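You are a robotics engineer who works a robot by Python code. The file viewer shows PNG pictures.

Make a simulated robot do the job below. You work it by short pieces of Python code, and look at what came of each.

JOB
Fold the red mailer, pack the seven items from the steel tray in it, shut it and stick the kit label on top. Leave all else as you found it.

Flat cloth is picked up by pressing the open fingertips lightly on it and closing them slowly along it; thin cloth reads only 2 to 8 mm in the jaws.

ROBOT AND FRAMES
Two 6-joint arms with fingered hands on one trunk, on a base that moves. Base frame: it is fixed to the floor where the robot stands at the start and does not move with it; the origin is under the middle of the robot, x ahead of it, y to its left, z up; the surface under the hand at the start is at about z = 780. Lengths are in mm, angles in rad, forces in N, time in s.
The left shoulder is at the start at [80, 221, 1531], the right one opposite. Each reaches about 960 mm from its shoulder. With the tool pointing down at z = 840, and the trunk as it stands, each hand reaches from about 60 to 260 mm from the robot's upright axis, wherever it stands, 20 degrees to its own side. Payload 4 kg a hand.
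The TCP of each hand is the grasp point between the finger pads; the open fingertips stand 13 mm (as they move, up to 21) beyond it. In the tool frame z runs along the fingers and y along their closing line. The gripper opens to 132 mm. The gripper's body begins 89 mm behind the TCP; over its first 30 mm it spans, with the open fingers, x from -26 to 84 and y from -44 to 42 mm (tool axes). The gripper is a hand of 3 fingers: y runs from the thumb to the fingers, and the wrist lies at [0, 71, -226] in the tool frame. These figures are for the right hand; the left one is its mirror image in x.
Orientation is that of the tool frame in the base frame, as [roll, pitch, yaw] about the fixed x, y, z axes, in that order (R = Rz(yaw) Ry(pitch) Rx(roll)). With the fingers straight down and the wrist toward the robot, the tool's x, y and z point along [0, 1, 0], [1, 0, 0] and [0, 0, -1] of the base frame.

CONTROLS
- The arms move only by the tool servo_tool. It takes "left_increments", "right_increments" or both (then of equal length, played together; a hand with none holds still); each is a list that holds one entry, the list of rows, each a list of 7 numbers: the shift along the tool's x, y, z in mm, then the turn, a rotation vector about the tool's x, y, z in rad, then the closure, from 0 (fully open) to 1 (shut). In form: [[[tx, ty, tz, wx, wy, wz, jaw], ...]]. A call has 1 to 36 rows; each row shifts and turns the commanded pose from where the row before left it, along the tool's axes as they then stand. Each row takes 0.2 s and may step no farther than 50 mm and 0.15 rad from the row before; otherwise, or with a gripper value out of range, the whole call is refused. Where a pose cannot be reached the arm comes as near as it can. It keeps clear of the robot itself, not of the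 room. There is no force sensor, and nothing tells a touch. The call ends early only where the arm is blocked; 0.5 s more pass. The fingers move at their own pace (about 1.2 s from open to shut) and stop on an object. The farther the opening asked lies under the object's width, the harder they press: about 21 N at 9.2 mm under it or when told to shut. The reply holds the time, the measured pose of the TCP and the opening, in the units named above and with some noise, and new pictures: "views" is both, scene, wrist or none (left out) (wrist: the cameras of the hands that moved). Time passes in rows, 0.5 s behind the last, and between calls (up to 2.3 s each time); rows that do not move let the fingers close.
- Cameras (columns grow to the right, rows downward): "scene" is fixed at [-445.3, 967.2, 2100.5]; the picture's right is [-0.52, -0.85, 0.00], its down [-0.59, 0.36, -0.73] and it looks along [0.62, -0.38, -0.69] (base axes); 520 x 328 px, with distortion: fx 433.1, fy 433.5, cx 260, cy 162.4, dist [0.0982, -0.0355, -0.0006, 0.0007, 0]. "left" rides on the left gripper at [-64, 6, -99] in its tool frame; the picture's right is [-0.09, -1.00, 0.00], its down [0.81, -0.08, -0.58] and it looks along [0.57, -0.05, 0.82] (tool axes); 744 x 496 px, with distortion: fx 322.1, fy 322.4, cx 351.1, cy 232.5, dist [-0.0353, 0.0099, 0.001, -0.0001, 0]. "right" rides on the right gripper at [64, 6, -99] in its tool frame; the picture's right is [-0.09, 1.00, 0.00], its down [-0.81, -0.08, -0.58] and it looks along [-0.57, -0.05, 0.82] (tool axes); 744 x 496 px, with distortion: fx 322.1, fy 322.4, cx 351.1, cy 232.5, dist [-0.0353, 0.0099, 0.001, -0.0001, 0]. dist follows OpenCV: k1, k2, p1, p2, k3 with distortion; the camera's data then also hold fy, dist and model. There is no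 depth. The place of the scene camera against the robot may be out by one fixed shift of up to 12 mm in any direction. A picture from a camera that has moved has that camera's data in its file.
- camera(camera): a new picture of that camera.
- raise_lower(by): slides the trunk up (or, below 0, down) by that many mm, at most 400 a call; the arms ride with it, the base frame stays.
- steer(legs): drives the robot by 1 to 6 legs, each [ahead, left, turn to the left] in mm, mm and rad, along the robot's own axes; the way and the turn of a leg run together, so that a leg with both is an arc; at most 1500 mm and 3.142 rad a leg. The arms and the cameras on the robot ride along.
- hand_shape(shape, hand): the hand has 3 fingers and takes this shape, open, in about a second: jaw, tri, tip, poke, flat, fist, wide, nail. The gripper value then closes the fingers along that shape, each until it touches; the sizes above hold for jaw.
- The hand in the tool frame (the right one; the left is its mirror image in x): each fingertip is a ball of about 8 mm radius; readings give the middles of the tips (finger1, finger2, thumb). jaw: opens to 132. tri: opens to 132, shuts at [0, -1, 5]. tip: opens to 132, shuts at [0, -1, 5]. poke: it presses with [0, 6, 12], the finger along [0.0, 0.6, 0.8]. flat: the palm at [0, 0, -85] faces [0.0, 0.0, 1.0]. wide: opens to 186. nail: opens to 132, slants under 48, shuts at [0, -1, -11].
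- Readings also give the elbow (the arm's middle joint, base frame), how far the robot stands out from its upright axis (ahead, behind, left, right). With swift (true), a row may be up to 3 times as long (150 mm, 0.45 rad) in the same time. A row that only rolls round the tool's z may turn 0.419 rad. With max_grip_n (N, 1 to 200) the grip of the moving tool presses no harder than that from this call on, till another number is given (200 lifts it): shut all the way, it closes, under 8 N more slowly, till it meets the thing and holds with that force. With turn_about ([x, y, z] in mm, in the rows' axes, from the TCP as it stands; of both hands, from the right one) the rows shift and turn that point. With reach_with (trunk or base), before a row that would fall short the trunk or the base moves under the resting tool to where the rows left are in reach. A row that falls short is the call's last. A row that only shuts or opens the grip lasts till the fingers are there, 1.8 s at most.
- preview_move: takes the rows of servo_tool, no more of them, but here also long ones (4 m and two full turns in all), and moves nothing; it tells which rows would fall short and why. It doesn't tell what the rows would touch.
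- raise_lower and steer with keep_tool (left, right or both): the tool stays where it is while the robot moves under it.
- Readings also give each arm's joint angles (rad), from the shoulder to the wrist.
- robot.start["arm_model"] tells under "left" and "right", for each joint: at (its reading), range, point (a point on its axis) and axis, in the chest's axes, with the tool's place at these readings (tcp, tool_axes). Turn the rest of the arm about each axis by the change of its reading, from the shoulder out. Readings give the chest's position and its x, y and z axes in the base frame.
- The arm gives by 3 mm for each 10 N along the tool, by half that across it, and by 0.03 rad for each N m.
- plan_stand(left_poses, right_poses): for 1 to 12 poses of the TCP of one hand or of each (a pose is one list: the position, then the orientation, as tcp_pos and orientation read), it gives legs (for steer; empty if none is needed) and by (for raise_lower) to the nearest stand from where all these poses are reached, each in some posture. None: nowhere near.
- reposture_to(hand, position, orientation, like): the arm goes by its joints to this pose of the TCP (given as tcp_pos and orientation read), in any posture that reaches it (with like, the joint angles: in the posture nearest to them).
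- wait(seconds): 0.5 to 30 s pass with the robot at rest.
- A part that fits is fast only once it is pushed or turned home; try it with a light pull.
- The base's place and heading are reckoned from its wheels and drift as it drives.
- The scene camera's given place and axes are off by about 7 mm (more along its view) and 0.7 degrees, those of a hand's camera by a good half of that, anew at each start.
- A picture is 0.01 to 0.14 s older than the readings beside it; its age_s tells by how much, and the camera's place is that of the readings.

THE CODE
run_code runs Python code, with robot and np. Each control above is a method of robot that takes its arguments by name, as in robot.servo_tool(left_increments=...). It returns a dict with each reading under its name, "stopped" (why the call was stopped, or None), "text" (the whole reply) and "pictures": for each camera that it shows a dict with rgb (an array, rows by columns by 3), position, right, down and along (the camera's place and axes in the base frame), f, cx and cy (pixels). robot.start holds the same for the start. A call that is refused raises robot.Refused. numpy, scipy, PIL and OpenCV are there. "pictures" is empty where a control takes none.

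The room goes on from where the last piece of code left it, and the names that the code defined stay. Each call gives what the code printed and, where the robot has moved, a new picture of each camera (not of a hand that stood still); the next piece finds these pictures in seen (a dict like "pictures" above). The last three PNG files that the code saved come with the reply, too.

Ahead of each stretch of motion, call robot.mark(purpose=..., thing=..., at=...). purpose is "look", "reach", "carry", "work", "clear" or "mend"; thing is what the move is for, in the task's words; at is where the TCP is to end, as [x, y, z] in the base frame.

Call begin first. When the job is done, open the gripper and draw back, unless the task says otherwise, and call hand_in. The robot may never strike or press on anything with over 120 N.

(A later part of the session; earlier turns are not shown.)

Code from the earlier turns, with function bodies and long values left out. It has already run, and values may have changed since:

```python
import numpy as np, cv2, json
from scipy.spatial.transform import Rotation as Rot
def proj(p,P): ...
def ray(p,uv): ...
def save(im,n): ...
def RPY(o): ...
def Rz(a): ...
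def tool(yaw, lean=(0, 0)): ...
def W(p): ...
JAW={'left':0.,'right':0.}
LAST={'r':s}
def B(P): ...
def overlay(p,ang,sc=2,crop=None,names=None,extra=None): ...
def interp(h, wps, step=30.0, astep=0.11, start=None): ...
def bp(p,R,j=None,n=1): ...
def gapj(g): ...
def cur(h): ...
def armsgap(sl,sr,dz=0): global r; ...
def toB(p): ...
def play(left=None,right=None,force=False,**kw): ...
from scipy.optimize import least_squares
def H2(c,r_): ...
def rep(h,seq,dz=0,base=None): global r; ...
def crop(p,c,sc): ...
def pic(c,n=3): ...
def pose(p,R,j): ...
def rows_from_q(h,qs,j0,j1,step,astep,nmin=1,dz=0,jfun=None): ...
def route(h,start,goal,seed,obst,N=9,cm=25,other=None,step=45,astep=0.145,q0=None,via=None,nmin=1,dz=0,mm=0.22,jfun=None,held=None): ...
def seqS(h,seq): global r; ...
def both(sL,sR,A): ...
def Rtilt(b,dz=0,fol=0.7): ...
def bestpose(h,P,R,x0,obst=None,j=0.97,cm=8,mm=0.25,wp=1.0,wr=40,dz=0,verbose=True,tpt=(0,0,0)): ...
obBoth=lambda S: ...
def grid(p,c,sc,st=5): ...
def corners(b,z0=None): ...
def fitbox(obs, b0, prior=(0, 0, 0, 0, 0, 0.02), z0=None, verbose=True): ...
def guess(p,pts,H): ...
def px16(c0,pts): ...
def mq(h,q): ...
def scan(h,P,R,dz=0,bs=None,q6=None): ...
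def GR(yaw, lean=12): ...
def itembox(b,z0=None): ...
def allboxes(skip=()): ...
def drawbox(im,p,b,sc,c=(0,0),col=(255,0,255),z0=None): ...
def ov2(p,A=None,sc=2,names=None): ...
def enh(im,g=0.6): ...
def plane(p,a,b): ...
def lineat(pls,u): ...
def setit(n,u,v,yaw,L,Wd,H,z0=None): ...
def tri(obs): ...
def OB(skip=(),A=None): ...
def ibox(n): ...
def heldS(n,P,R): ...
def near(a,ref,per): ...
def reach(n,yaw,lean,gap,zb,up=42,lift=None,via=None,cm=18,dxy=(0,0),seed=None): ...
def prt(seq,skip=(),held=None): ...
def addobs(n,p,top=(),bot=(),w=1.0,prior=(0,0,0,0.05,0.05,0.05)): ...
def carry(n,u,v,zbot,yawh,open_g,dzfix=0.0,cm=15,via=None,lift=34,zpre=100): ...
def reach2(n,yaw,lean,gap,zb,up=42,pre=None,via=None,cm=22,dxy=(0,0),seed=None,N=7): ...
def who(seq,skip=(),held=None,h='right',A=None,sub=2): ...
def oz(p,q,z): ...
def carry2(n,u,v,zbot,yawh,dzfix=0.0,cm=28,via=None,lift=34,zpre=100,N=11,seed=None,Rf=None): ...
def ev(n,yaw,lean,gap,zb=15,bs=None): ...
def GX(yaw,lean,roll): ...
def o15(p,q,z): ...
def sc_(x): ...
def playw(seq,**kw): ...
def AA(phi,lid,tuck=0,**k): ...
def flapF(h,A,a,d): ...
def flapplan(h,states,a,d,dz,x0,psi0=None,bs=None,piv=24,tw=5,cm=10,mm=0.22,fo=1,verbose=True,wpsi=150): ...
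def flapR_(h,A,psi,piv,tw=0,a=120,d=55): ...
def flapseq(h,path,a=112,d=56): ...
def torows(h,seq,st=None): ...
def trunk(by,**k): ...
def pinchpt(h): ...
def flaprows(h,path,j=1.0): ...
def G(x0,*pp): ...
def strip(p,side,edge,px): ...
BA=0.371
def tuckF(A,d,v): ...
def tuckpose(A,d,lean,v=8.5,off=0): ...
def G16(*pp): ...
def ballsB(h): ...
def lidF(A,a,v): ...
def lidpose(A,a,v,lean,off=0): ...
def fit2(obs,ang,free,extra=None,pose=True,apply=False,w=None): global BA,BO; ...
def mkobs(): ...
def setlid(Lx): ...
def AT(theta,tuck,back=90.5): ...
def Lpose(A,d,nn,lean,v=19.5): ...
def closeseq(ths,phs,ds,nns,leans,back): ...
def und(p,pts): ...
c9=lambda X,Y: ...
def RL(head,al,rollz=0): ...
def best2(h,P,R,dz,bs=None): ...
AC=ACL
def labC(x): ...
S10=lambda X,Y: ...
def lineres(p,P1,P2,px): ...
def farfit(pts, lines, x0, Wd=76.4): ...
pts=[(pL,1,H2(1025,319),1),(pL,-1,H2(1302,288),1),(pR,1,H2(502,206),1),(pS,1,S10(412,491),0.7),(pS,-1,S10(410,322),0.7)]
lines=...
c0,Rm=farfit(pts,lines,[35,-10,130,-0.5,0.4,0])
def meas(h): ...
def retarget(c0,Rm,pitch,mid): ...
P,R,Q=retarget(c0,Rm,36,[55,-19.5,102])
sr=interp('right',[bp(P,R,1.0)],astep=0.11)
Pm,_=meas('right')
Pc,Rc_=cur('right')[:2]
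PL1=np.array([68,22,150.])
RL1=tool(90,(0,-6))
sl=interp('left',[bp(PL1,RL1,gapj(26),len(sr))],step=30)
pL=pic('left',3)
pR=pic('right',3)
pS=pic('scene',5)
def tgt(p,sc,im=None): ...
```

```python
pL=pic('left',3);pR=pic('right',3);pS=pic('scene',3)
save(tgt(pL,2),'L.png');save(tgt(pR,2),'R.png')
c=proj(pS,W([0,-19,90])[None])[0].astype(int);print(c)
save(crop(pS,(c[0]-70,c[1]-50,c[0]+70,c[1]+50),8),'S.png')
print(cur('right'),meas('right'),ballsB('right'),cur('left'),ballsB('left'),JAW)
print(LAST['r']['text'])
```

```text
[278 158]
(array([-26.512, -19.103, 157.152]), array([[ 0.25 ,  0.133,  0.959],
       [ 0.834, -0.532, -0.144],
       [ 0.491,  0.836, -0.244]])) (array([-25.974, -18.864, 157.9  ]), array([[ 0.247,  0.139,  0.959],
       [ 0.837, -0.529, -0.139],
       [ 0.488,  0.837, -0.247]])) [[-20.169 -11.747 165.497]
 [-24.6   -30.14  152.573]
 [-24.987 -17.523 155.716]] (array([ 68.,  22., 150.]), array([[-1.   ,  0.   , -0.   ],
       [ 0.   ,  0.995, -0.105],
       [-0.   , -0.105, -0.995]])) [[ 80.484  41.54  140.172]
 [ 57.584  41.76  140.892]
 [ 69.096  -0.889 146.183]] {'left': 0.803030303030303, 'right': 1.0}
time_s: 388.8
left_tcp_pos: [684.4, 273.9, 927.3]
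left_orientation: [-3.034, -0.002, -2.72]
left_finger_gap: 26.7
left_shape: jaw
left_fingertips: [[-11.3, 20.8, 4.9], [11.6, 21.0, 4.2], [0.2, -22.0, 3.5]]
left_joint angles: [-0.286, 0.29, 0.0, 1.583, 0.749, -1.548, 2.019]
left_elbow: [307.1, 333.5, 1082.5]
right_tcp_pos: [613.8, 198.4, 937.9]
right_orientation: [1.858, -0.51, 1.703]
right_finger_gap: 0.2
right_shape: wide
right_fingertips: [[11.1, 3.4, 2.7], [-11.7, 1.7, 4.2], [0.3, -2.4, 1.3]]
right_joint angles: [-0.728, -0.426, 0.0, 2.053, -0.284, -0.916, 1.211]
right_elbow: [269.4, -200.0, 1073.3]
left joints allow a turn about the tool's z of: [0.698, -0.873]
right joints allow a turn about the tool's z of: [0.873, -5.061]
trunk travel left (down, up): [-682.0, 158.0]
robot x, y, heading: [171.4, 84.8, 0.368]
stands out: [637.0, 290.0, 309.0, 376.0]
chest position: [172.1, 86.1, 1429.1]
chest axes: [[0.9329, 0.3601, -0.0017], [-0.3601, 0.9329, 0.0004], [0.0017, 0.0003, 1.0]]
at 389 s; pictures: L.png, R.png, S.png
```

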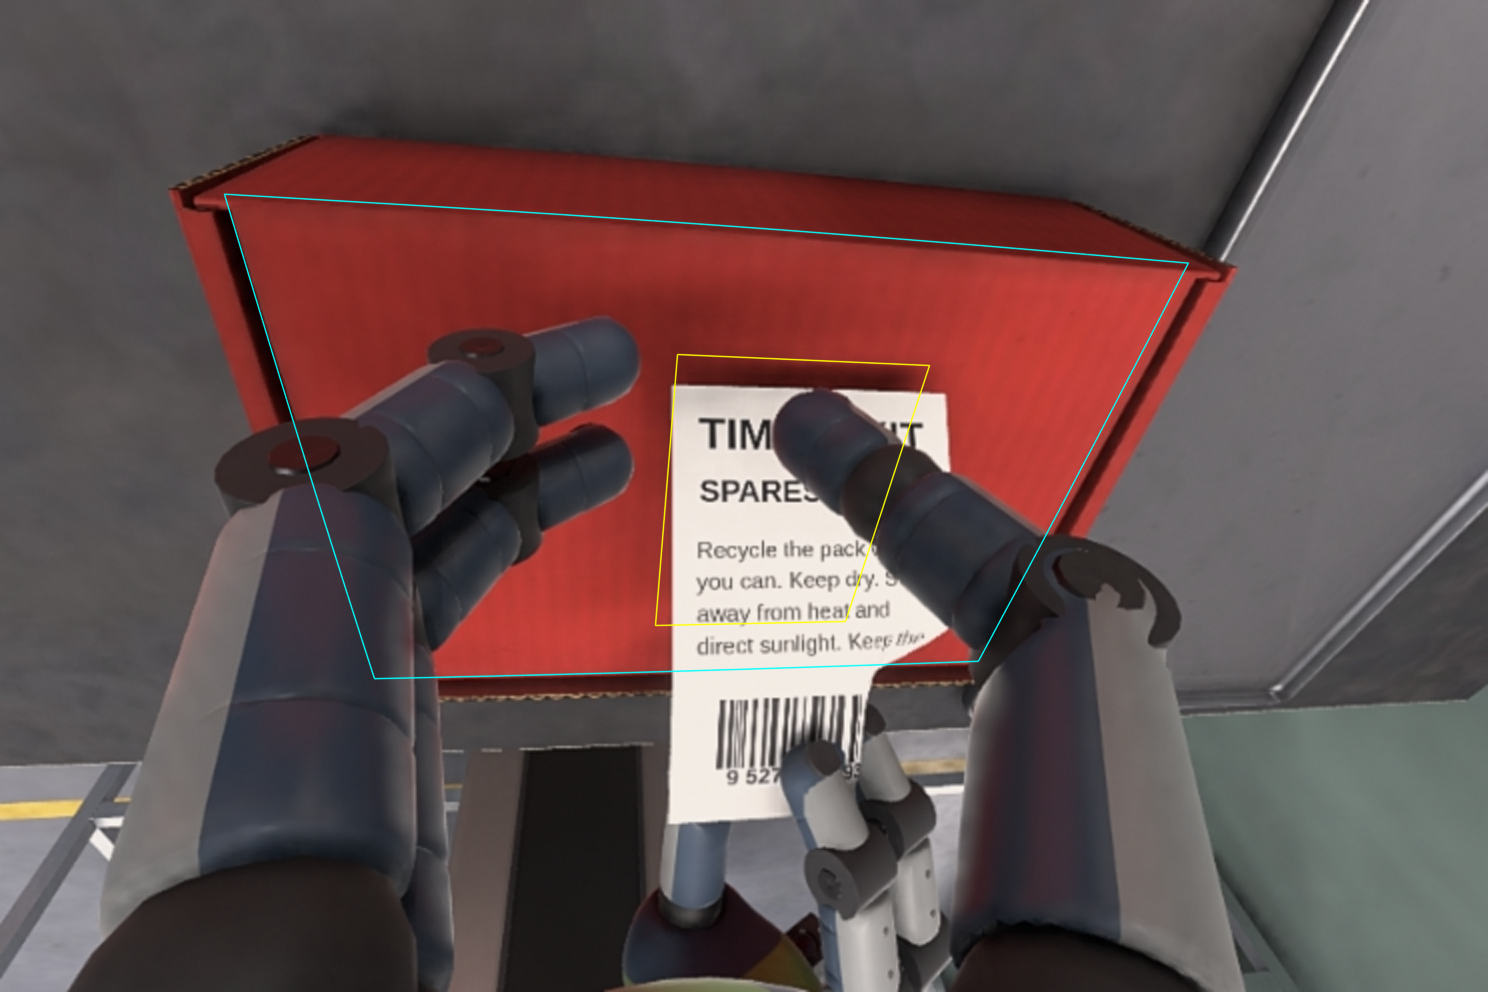

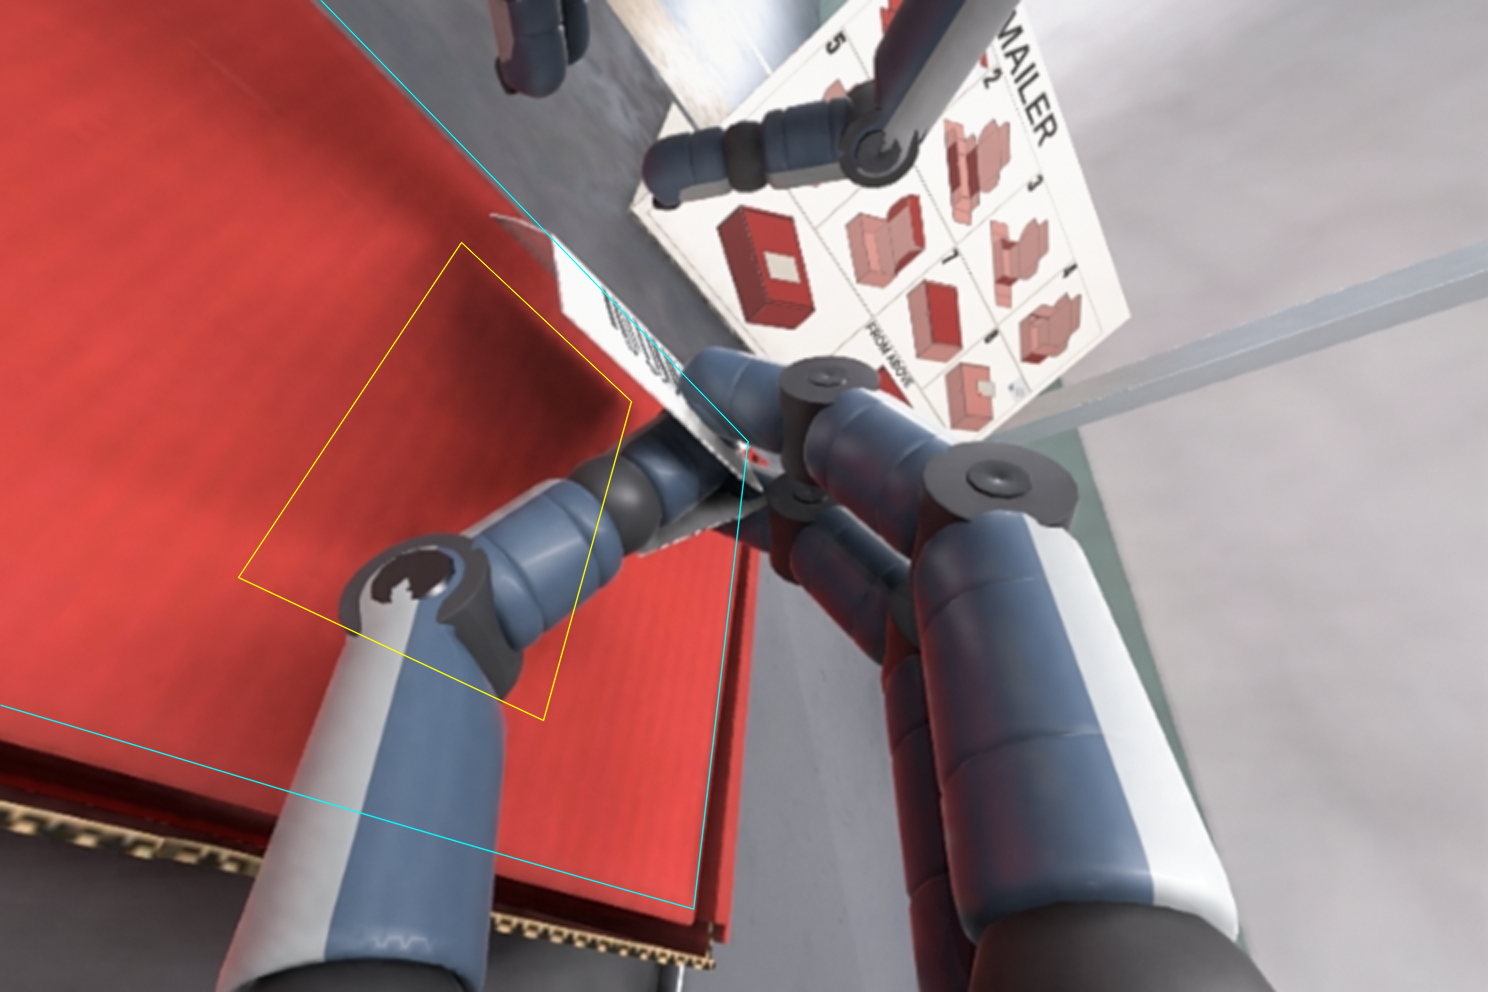

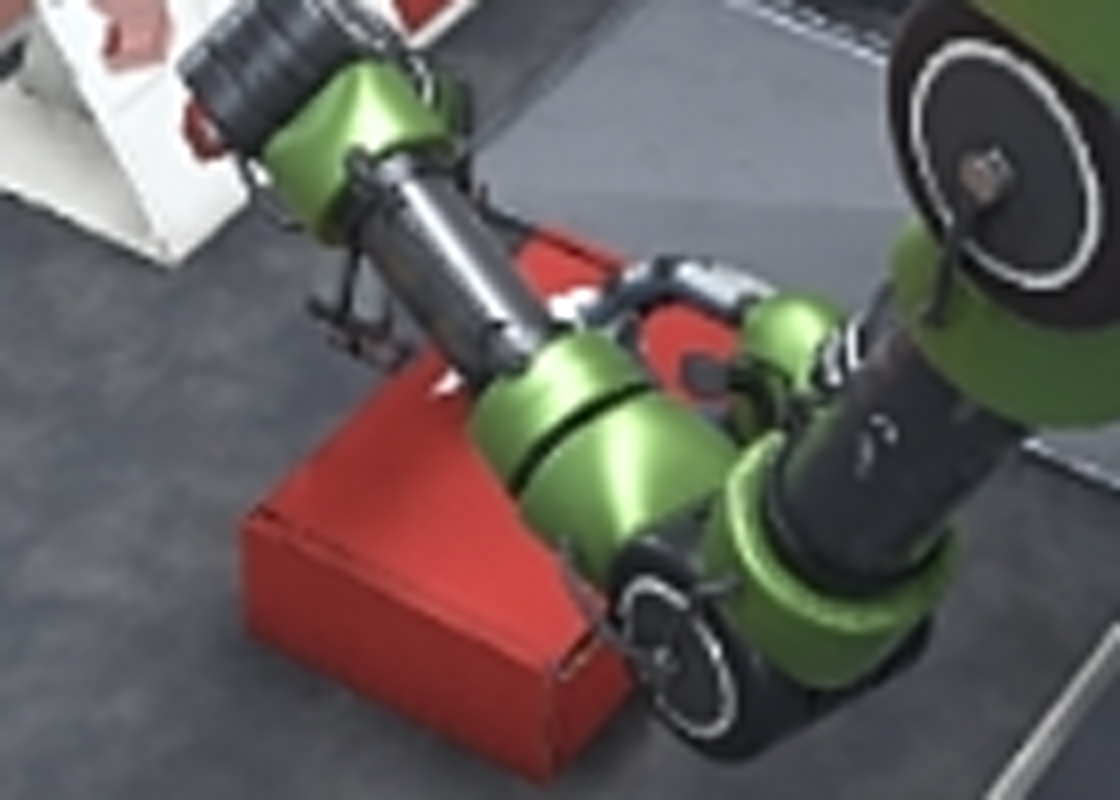

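```python
def tri2(obs):
    def res(x): return np.concatenate([proj(p,W(x)[None])[0]-np.array(H2(*q)) for p,q in obs])
    so=least_squares(res,[50,18,100.]);return so.x.round(1),so.fun.round(1)
print('far-left',tri2([(pL,(672,385)),(pR,(490,215))]))
print('near-left',tri2([(pL,(669,823)),(pR,(562,313))]))
c0,Rm=farfit([(pL,1,H2(672,385),1),(pL,-1,H2(946,394),1),(pR,1,H2(490,215),1)],[(pL,1,H2(672,560),1),(pL,-1,H2(949,470),0.5)],np.r_[54,-19,100,0,0.6,0])
save(crop(pL,(310,160,500,260),7),'L.png')
save(crop(pR,(220,80,420,300),5),'R.png')
```

```text
far-left (array([54.5, 20.4, 98.9]), array([ 1.7,  0.2, -1.3, -1. ]))
near-left (array([-39.4,  19.7, 166.6]), array([ 1.3,  0.4, -0.5, -0.3]))
mid [ 55.  -17.7  99.4] x [ 0.785 -0.001 -0.62 ] y [-0.01   1.    -0.015] n [0.62  0.018 0.784] res [ 1.5  0.1  0.2  0.2 -1.5 -1.2  0.4 -0.3]
corners [array([54.6, 20.5, 98.8]), array([ 55.3, -55.9,  99.9])]
at 389 s; pictures: L.png, R.png
```

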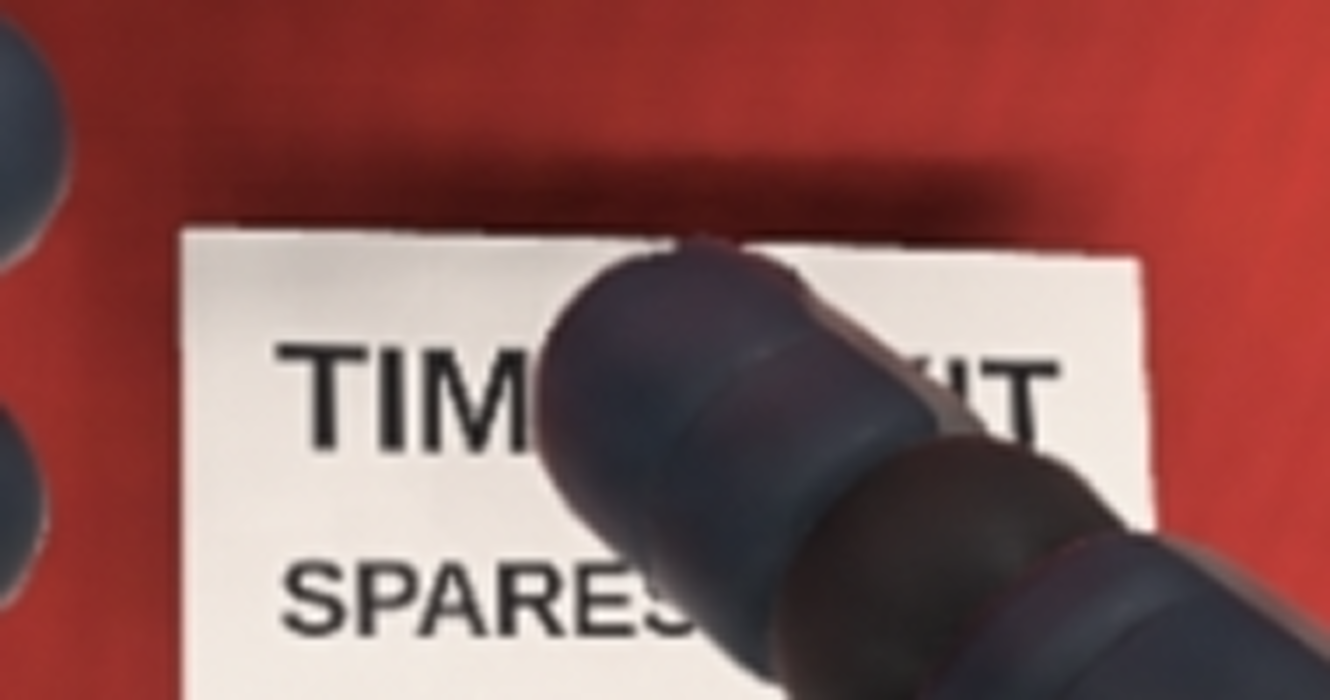

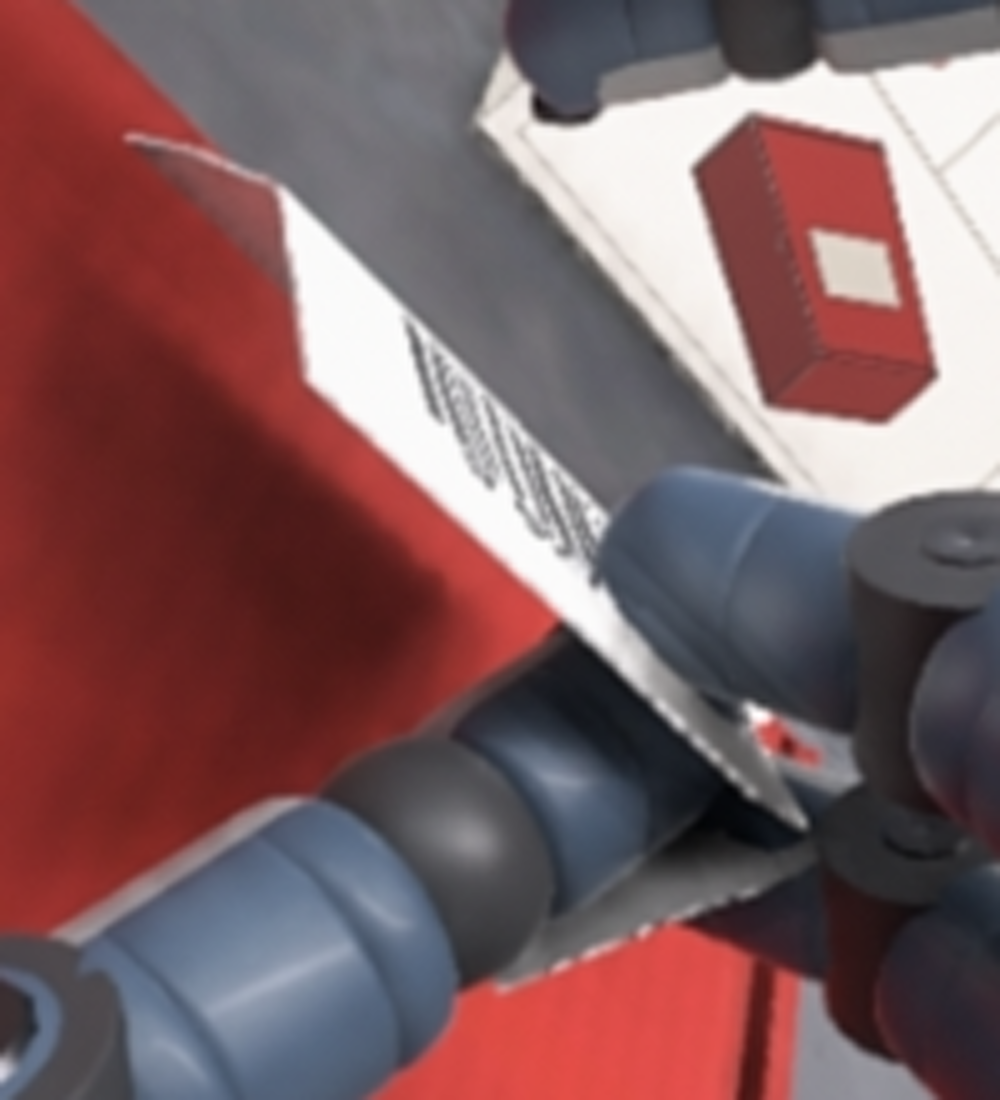

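```python
Pr,Rr,Q=retarget(c0,Rm,38.3,[56.3,-19.3,83.5]);print(Pr,np.degrees(Rot.from_matrix(Q).as_rotvec()))
sR=interp('right',[bp(Pr+[0,0,4],Rr,1,3),bp(Pr,Rr,1,2)])
RL0=tool(90,(0,0))
sL=interp('left',[bp([56,-8,132],tool(90,(0,-2)),gapj(28),3),bp([53,-19.5,120],RL0,gapj(28),2)])
who(sR,h='right');who(sL,h='left');print(armsgap(sL,sR).round())
# later poses
for zz in(141,135,128,120):
    s=[pose([Pr[0],Pr[1],zz],Rr,1)];who(s,h='right');print(armsgap([pose([52,-19.5,98],RL0,gapj(28))],s).round())
for j in (0.9,0.8,0.7):
    s=[pose([Pr[0],Pr[1],135],Rr,j)];who(s,h='right')
```

```text
[-25.198 -20.738 141.224] [ 0.842 -0.023 -0.584]
right 5 rows; margin 0.54 (row 0, joint 2) body 0.69 (row 0) low 106
(-26,-20,153|35 lid-th20) (-26,-20,149|31 lid-th20) (-25,-21,145|27 lid-th20) (-25,-21,143|25 lid-th20) (-25,-21,141|23 lid-th20)
left 5 rows; margin 0.48 (row 0, joint 4) body 1.40 (row 0) low 101
(64,12,144|40 lid-f100) (60,2,138|34 lid-f100) (56,-8,132|29 lid-f100) (55,-14,126|23 lid-f100) (53,-20,120|17 lid-f100)
[62. 59. 54. 50. 46.]
right 1 rows; margin 0.58 (row 0, joint 2) body 0.69 (row 0) low 106
(-25,-21,141|23 lid-th20)
[43.]
right 1 rows; margin 0.60 (row 0, joint 2) body 0.69 (row 0) low 100
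(-25,-21,135|17 lid-th20)
[43.]
right 1 rows; margin 0.62 (row 0, joint 2) body 0.69 (row 0) low 93
(-25,-21,128|10 lid-th20)
[44.]
right 1 rows; margin 0.64 (row 0, joint 2) body 0.70 (row 0) low 85
(-25,-21,120|2 lid-th20)
[45.]
right 1 rows; margin 0.60 (row 0, joint 2) body 0.69 (row 0) low 99
(-25,-21,135|16 lid-th20)
right 1 rows; margin 0.60 (row 0, joint 2) body 0.69 (row 0) low 98
(-25,-21,135|15 lid-th20)
right 1 rows; margin 0.60 (row 0, joint 2) body 0.69 (row 0) low 97
(-25,-21,135|14 lid-th20)
at 389 s; pictures: none, as the robot has not moved
```

```python
robot.mark(purpose='carry',thing='kit label',at=[float(x) for x in W(Pr)])
r=play(left=sL,right=sR)
print(meas('right')[0],meas('left')[0],ballsB('left'),ballsB('right'))
pL=pic('left',3);pR=pic('right',3)
save(tgt(pL,2),'L.png');save(tgt(pR,2),'R.png')
```

```text
left rows 5 min margin 0.48 at 0 end 0.55 q [-0.42  0.32  0.    1.48  0.62 -1.46  2.08]
right rows 5 min margin 0.54 at 0 end 0.58 q [-0.72 -0.41  0.    1.99 -0.29 -0.86  1.24]
t 390.3 stopped None chest [172.0, 85.8, 1429.1] base [171.4, 84.9, 0.368]
left box [ 53.9 -18.2 118.9] err [ 0.9  1.3 -1.1] rerr [-0.001  0.002  0.   ] gap 28.1 marg [1.45 1.46 1.07 2.25 0.54 0.92]
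   tips tool [[-11.5, 22.3, 4.5], [12.3, 22.3, 4.5], [-0.7, -23.7, 4.0]] box [[65.4, 4.1, 114.4], [41.6, 4.1, 114.4], [54.6, -41.9, 114.9]]
right box [-26.1 -20.7 141.7] err [-0.9  0.1  0.5] rerr [-0.003  0.     0.005] gap 0.2 marg [1.15 0.73 0.56 2.57 1.14 1.77]
   tips tool [[11.1, 3.4, 2.7], [-11.7, 1.7, 4.2], [0.3, -2.4, 1.3]] box [[-20.3, -13.7, 149.4], [-24.9, -31.9, 136.2], [-25.1, -19.3, 139.5]]
[-26.118 -20.661 141.7  ] [ 53.904 -18.223 118.9  ] [[ 65.387   4.078 114.364]
 [ 41.587   4.069 114.411]
 [ 54.605 -41.925 114.913]] [[-20.254 -13.715 149.409]
 [-24.855 -31.877 136.22 ]
 [-25.111 -19.301 139.537]]
at 390 s; pictures: scene, right, left, L.png, R.png
```

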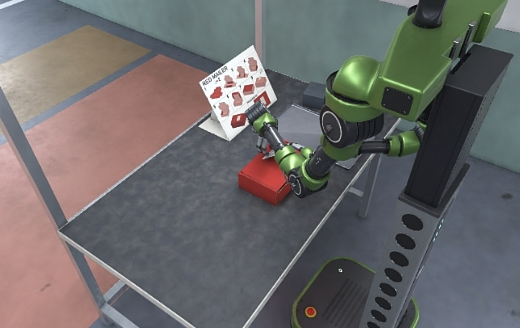

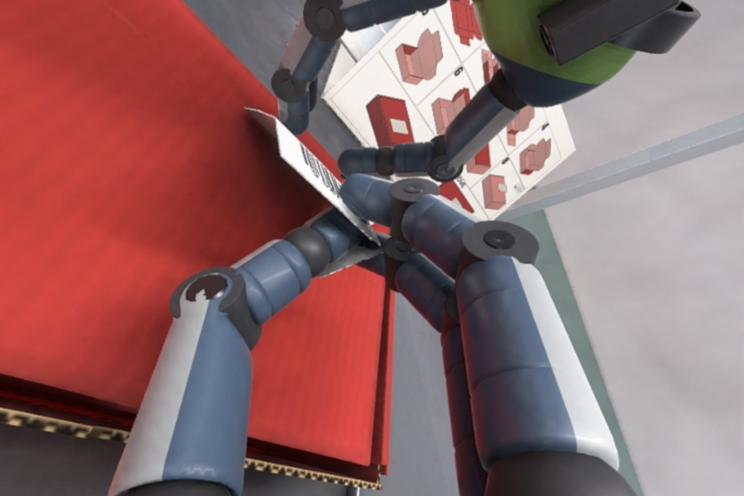

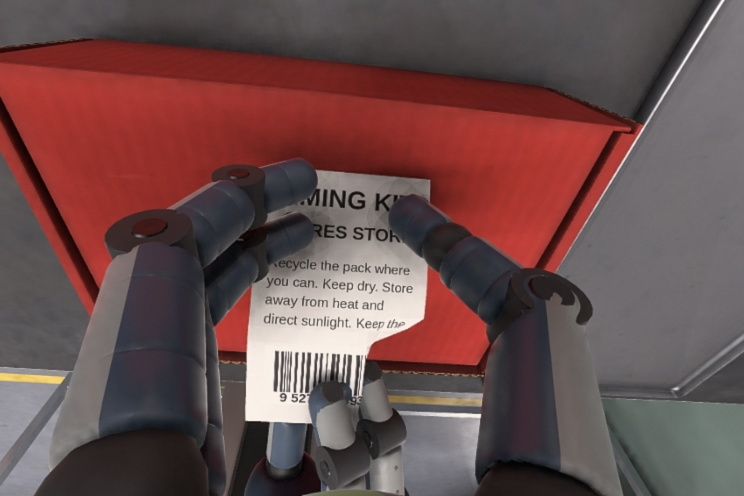

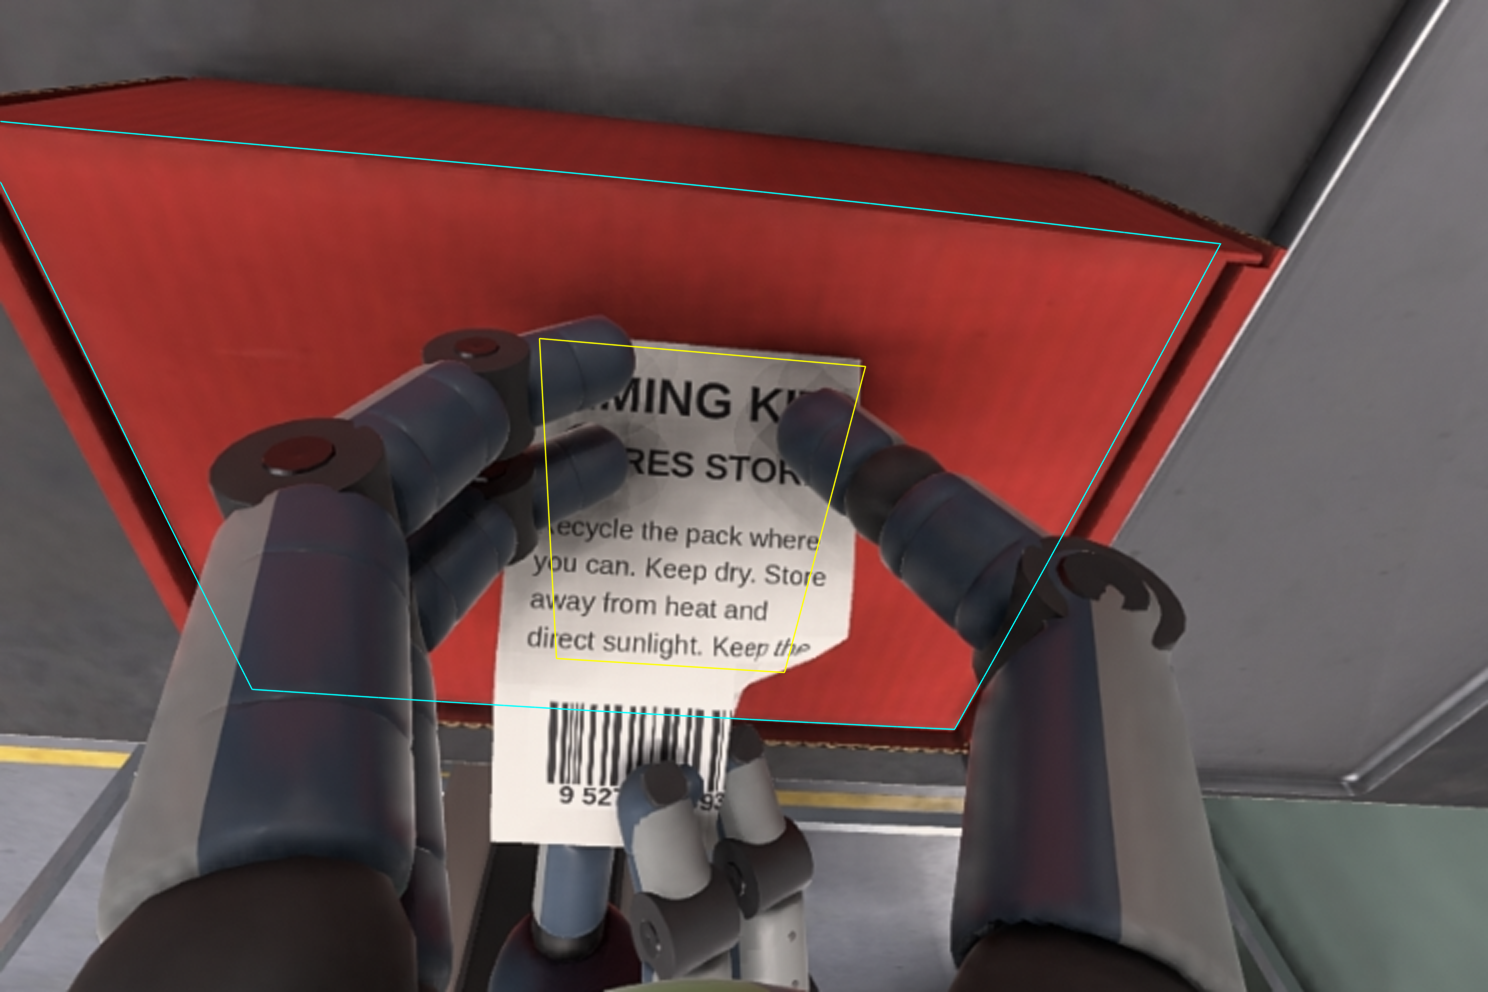

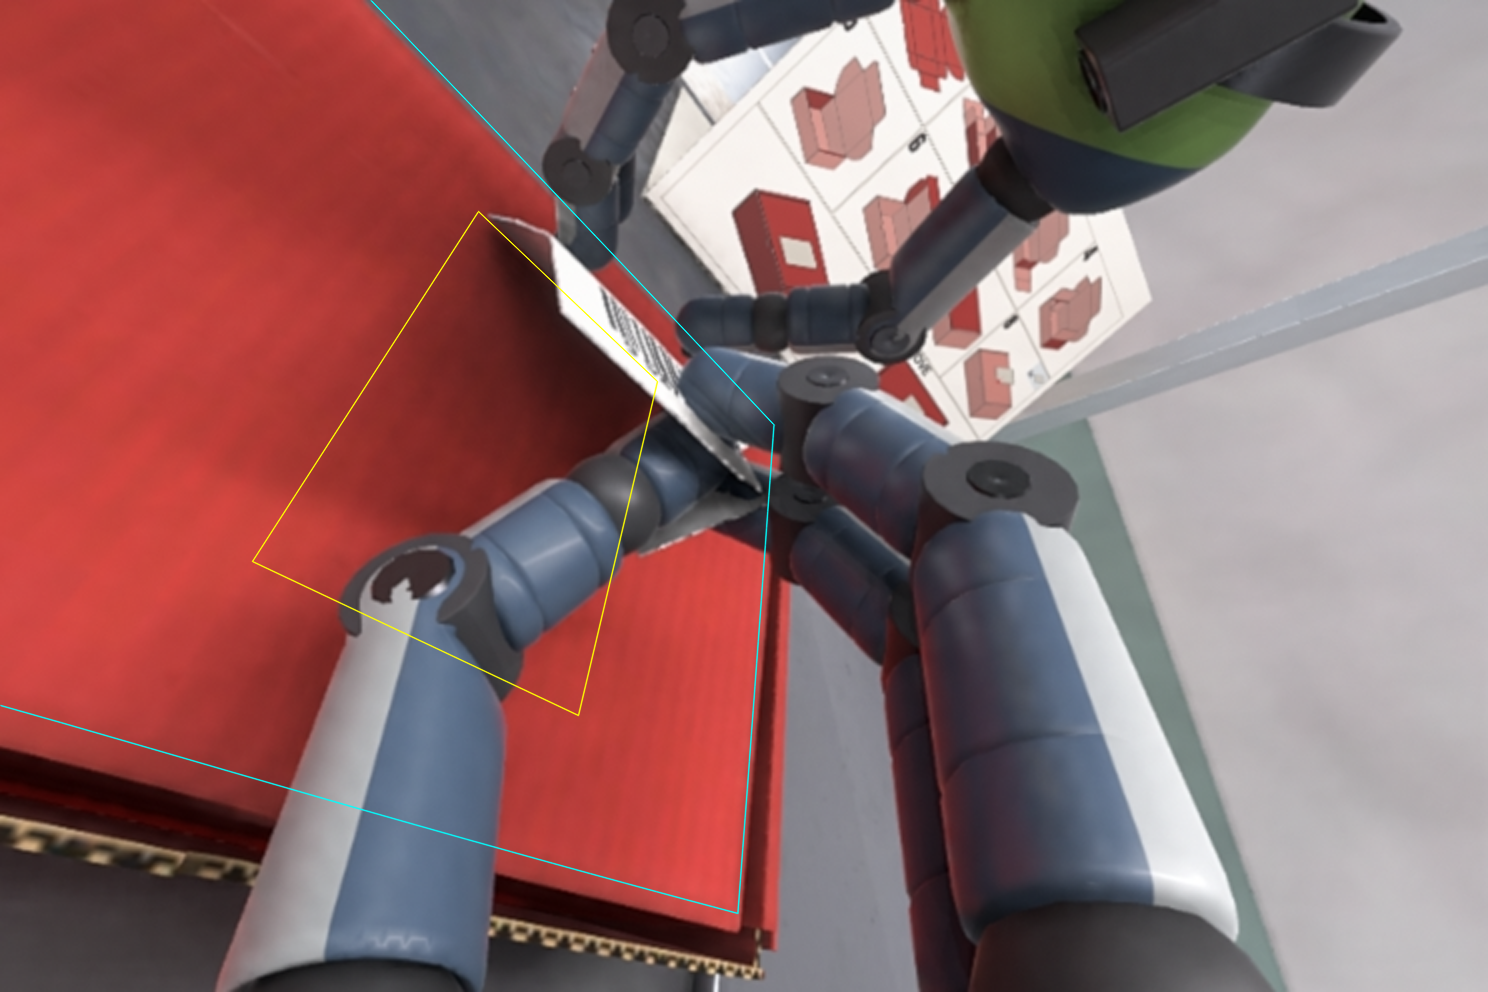

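```python
sL=[pose([u,-20.3,z],RL0,gapj(28)) for u,z in[(51.5,111),(50.5,105),(50,100),(50,97),(50,96)]]
sR=[pose([Pr[0],Pr[1],z],Rr,1) for z in(140.5,138,135,134,134)]
robot.mark(purpose='work',thing='kit label',at=[float(x) for x in sL[-1][0]])
r=play(left=sL,right=sR)
pL=pic('left',3);pR=pic('right',3)
save(tgt(pL,2),'L.png');save(tgt(pR,2),'R.png')
```

```text
left rows 5 min margin 0.57 at 0 end 0.60 q [-0.42  0.31  0.    1.42  0.62 -1.4   2.04]
right rows 5 min margin 0.58 at 0 end 0.60 q [-0.72 -0.41  0.    1.97 -0.29 -0.84  1.25]
t 391.8 stopped None chest [169.8, 86.1, 1428.5] base [171.3, 84.9, 0.368]
left box [ 51.1 -19.3  99.8] err [1.1 1.  3.8] rerr [-0.     0.004  0.   ] gap 28.8 marg [1.44 1.45 1.12 2.24 0.59 0.94]
   tips tool [[-11.5, 22.3, 4.5], [12.3, 22.3, 4.5], [-0.7, -23.7, 4.0]] box [[62.6, 3.0, 95.3], [38.8, 3.0, 95.4], [51.8, -43.0, 95.8]]
right box [-25.6 -22.5 135.2] err [-0.4 -1.8  1.2] rerr [-0.006  0.003  0.008] gap 0.2 marg [1.15 0.73 0.59 2.57 1.16 1.76]
   tips tool [[11.9, 3.5, 2.9], [-11.1, 0.8, 2.5], [0.3, -2.4, 1.3]] box [[-19.4, -15.0, 143.3], [-26.0, -32.5, 129.7], [-24.6, -21.2, 133.0]]
at 392 s; pictures: scene, right, left, L.png, R.png
```

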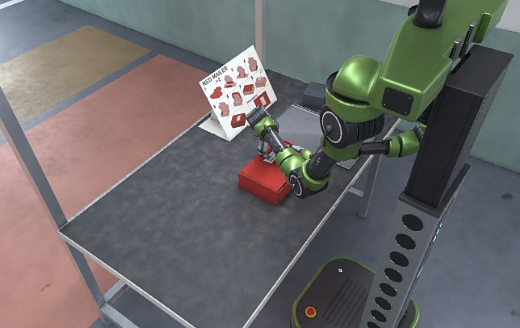

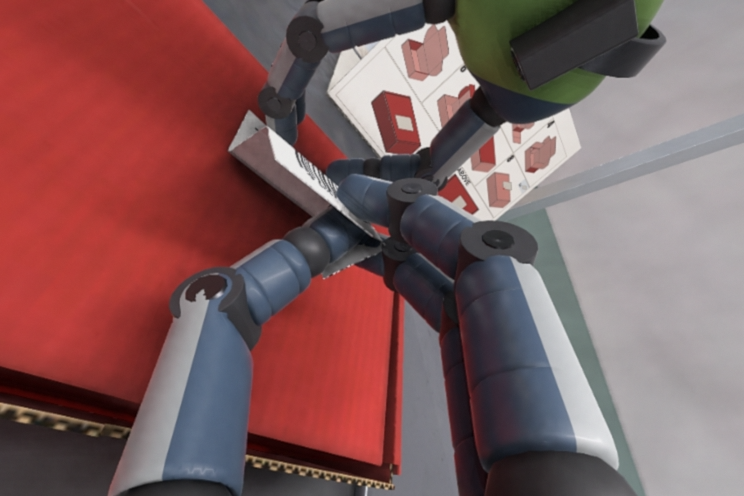

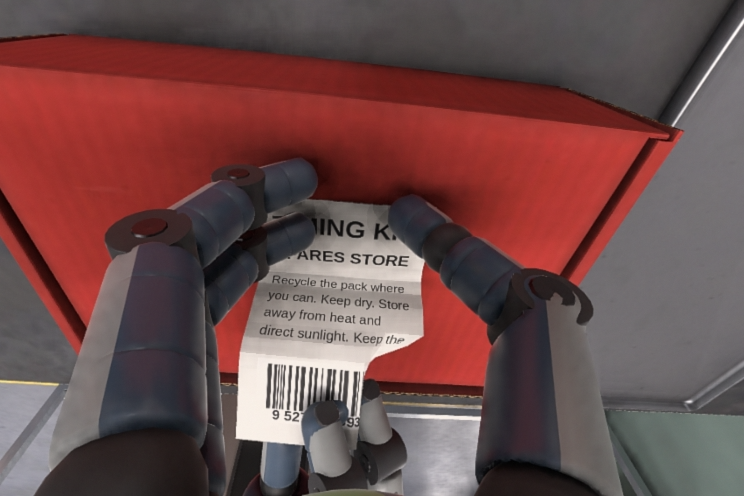

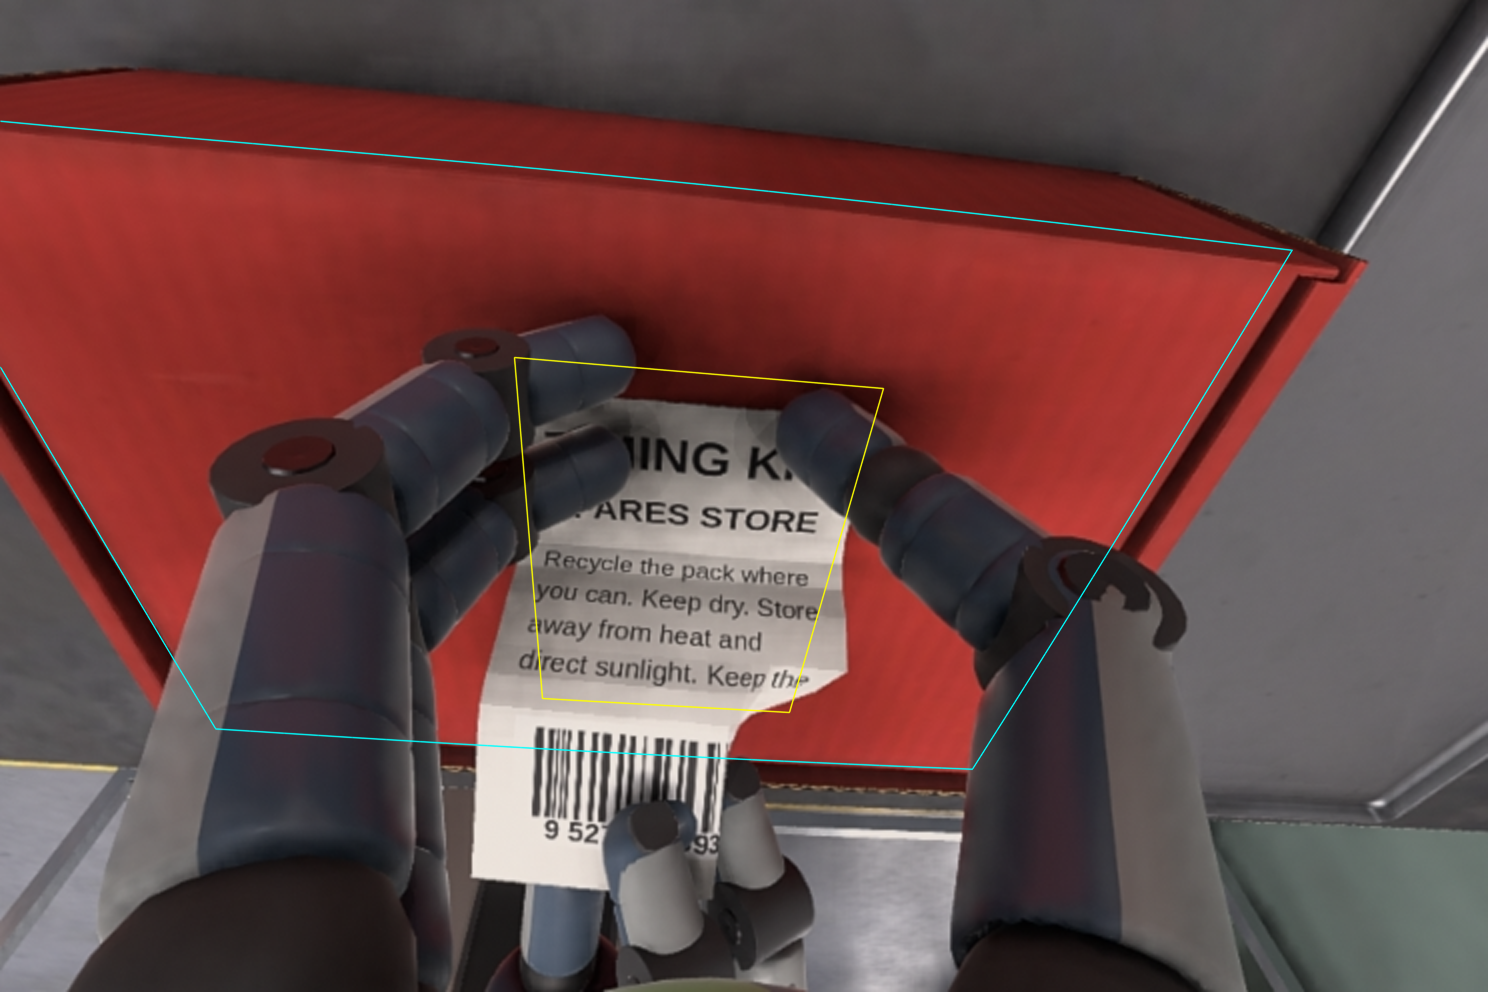

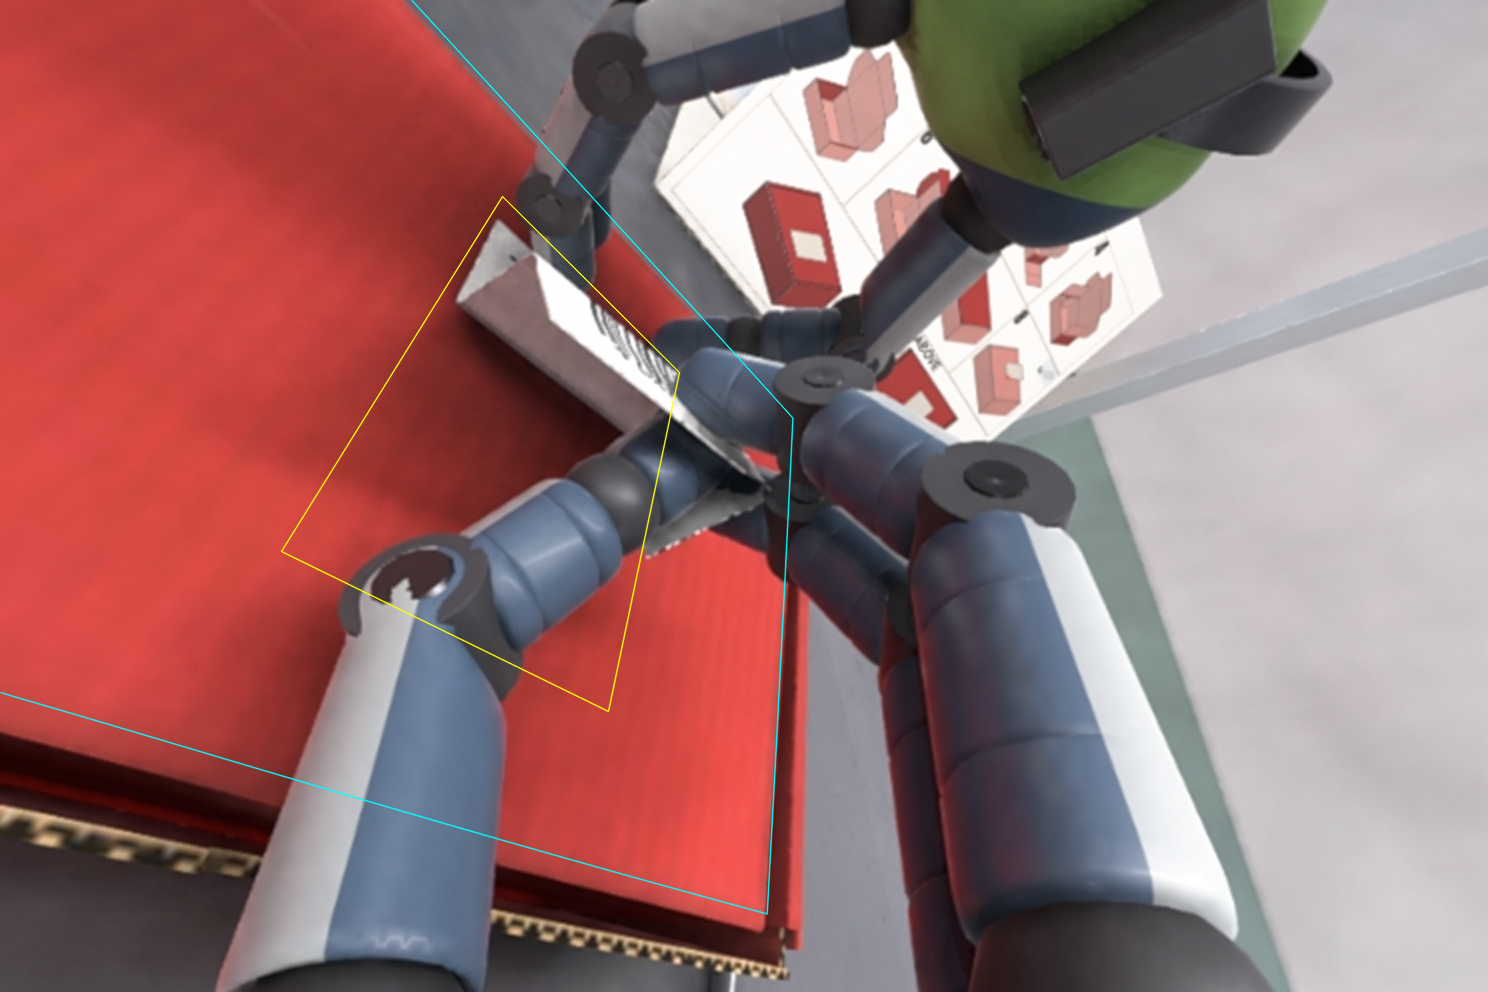

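```python
sR=interp('right',[bp([Pr[0]-2,Pr[1],134],Rr,gapj(14),2),bp([Pr[0]-8,Pr[1],133],Rr,gapj(28),2)])
who(sR,h='right')
robot.mark(purpose='clear',thing='kit label',at=[float(x) for x in sR[-1][0]])
r=play(right=sR)
pL=pic('left',3);pR=pic('right',3)
save(tgt(pL,2),'L.png');save(tgt(pR,2),'R.png')
```

```text
right 4 rows; margin 0.59 (row 3, joint 2) body 0.68 (row 3) low 96
(-26,-21,134|15 lid-th20) (-27,-21,134|15 lid-th20) (-30,-21,134|14 lid-th20) (-33,-21,133|13 lid-th20)
right rows 4 min margin 0.59 at 3 end 0.59 q [-0.73 -0.42  0.    1.97 -0.31 -0.84  1.27]
t 393.3 stopped None chest [169.4, 85.8, 1428.4] base [171.3, 84.9, 0.368]
right box [-34.2 -21.2 134.8] err [-1.  -0.5  1.8] rerr [-0.003 -0.001  0.008] gap 30.2 marg [1.13 0.72 0.58 2.55 1.17 1.73]
   tips tool [[11.9, 22.7, 4.6], [-12.1, 23.5, 5.6], [0.1, -23.5, 3.9]] box [[-23.8, -24.3, 158.5], [-28.8, -44.8, 146.9], [-33.6, -9.0, 114.4]]
at 393 s; pictures: scene, right, L.png, R.png
```

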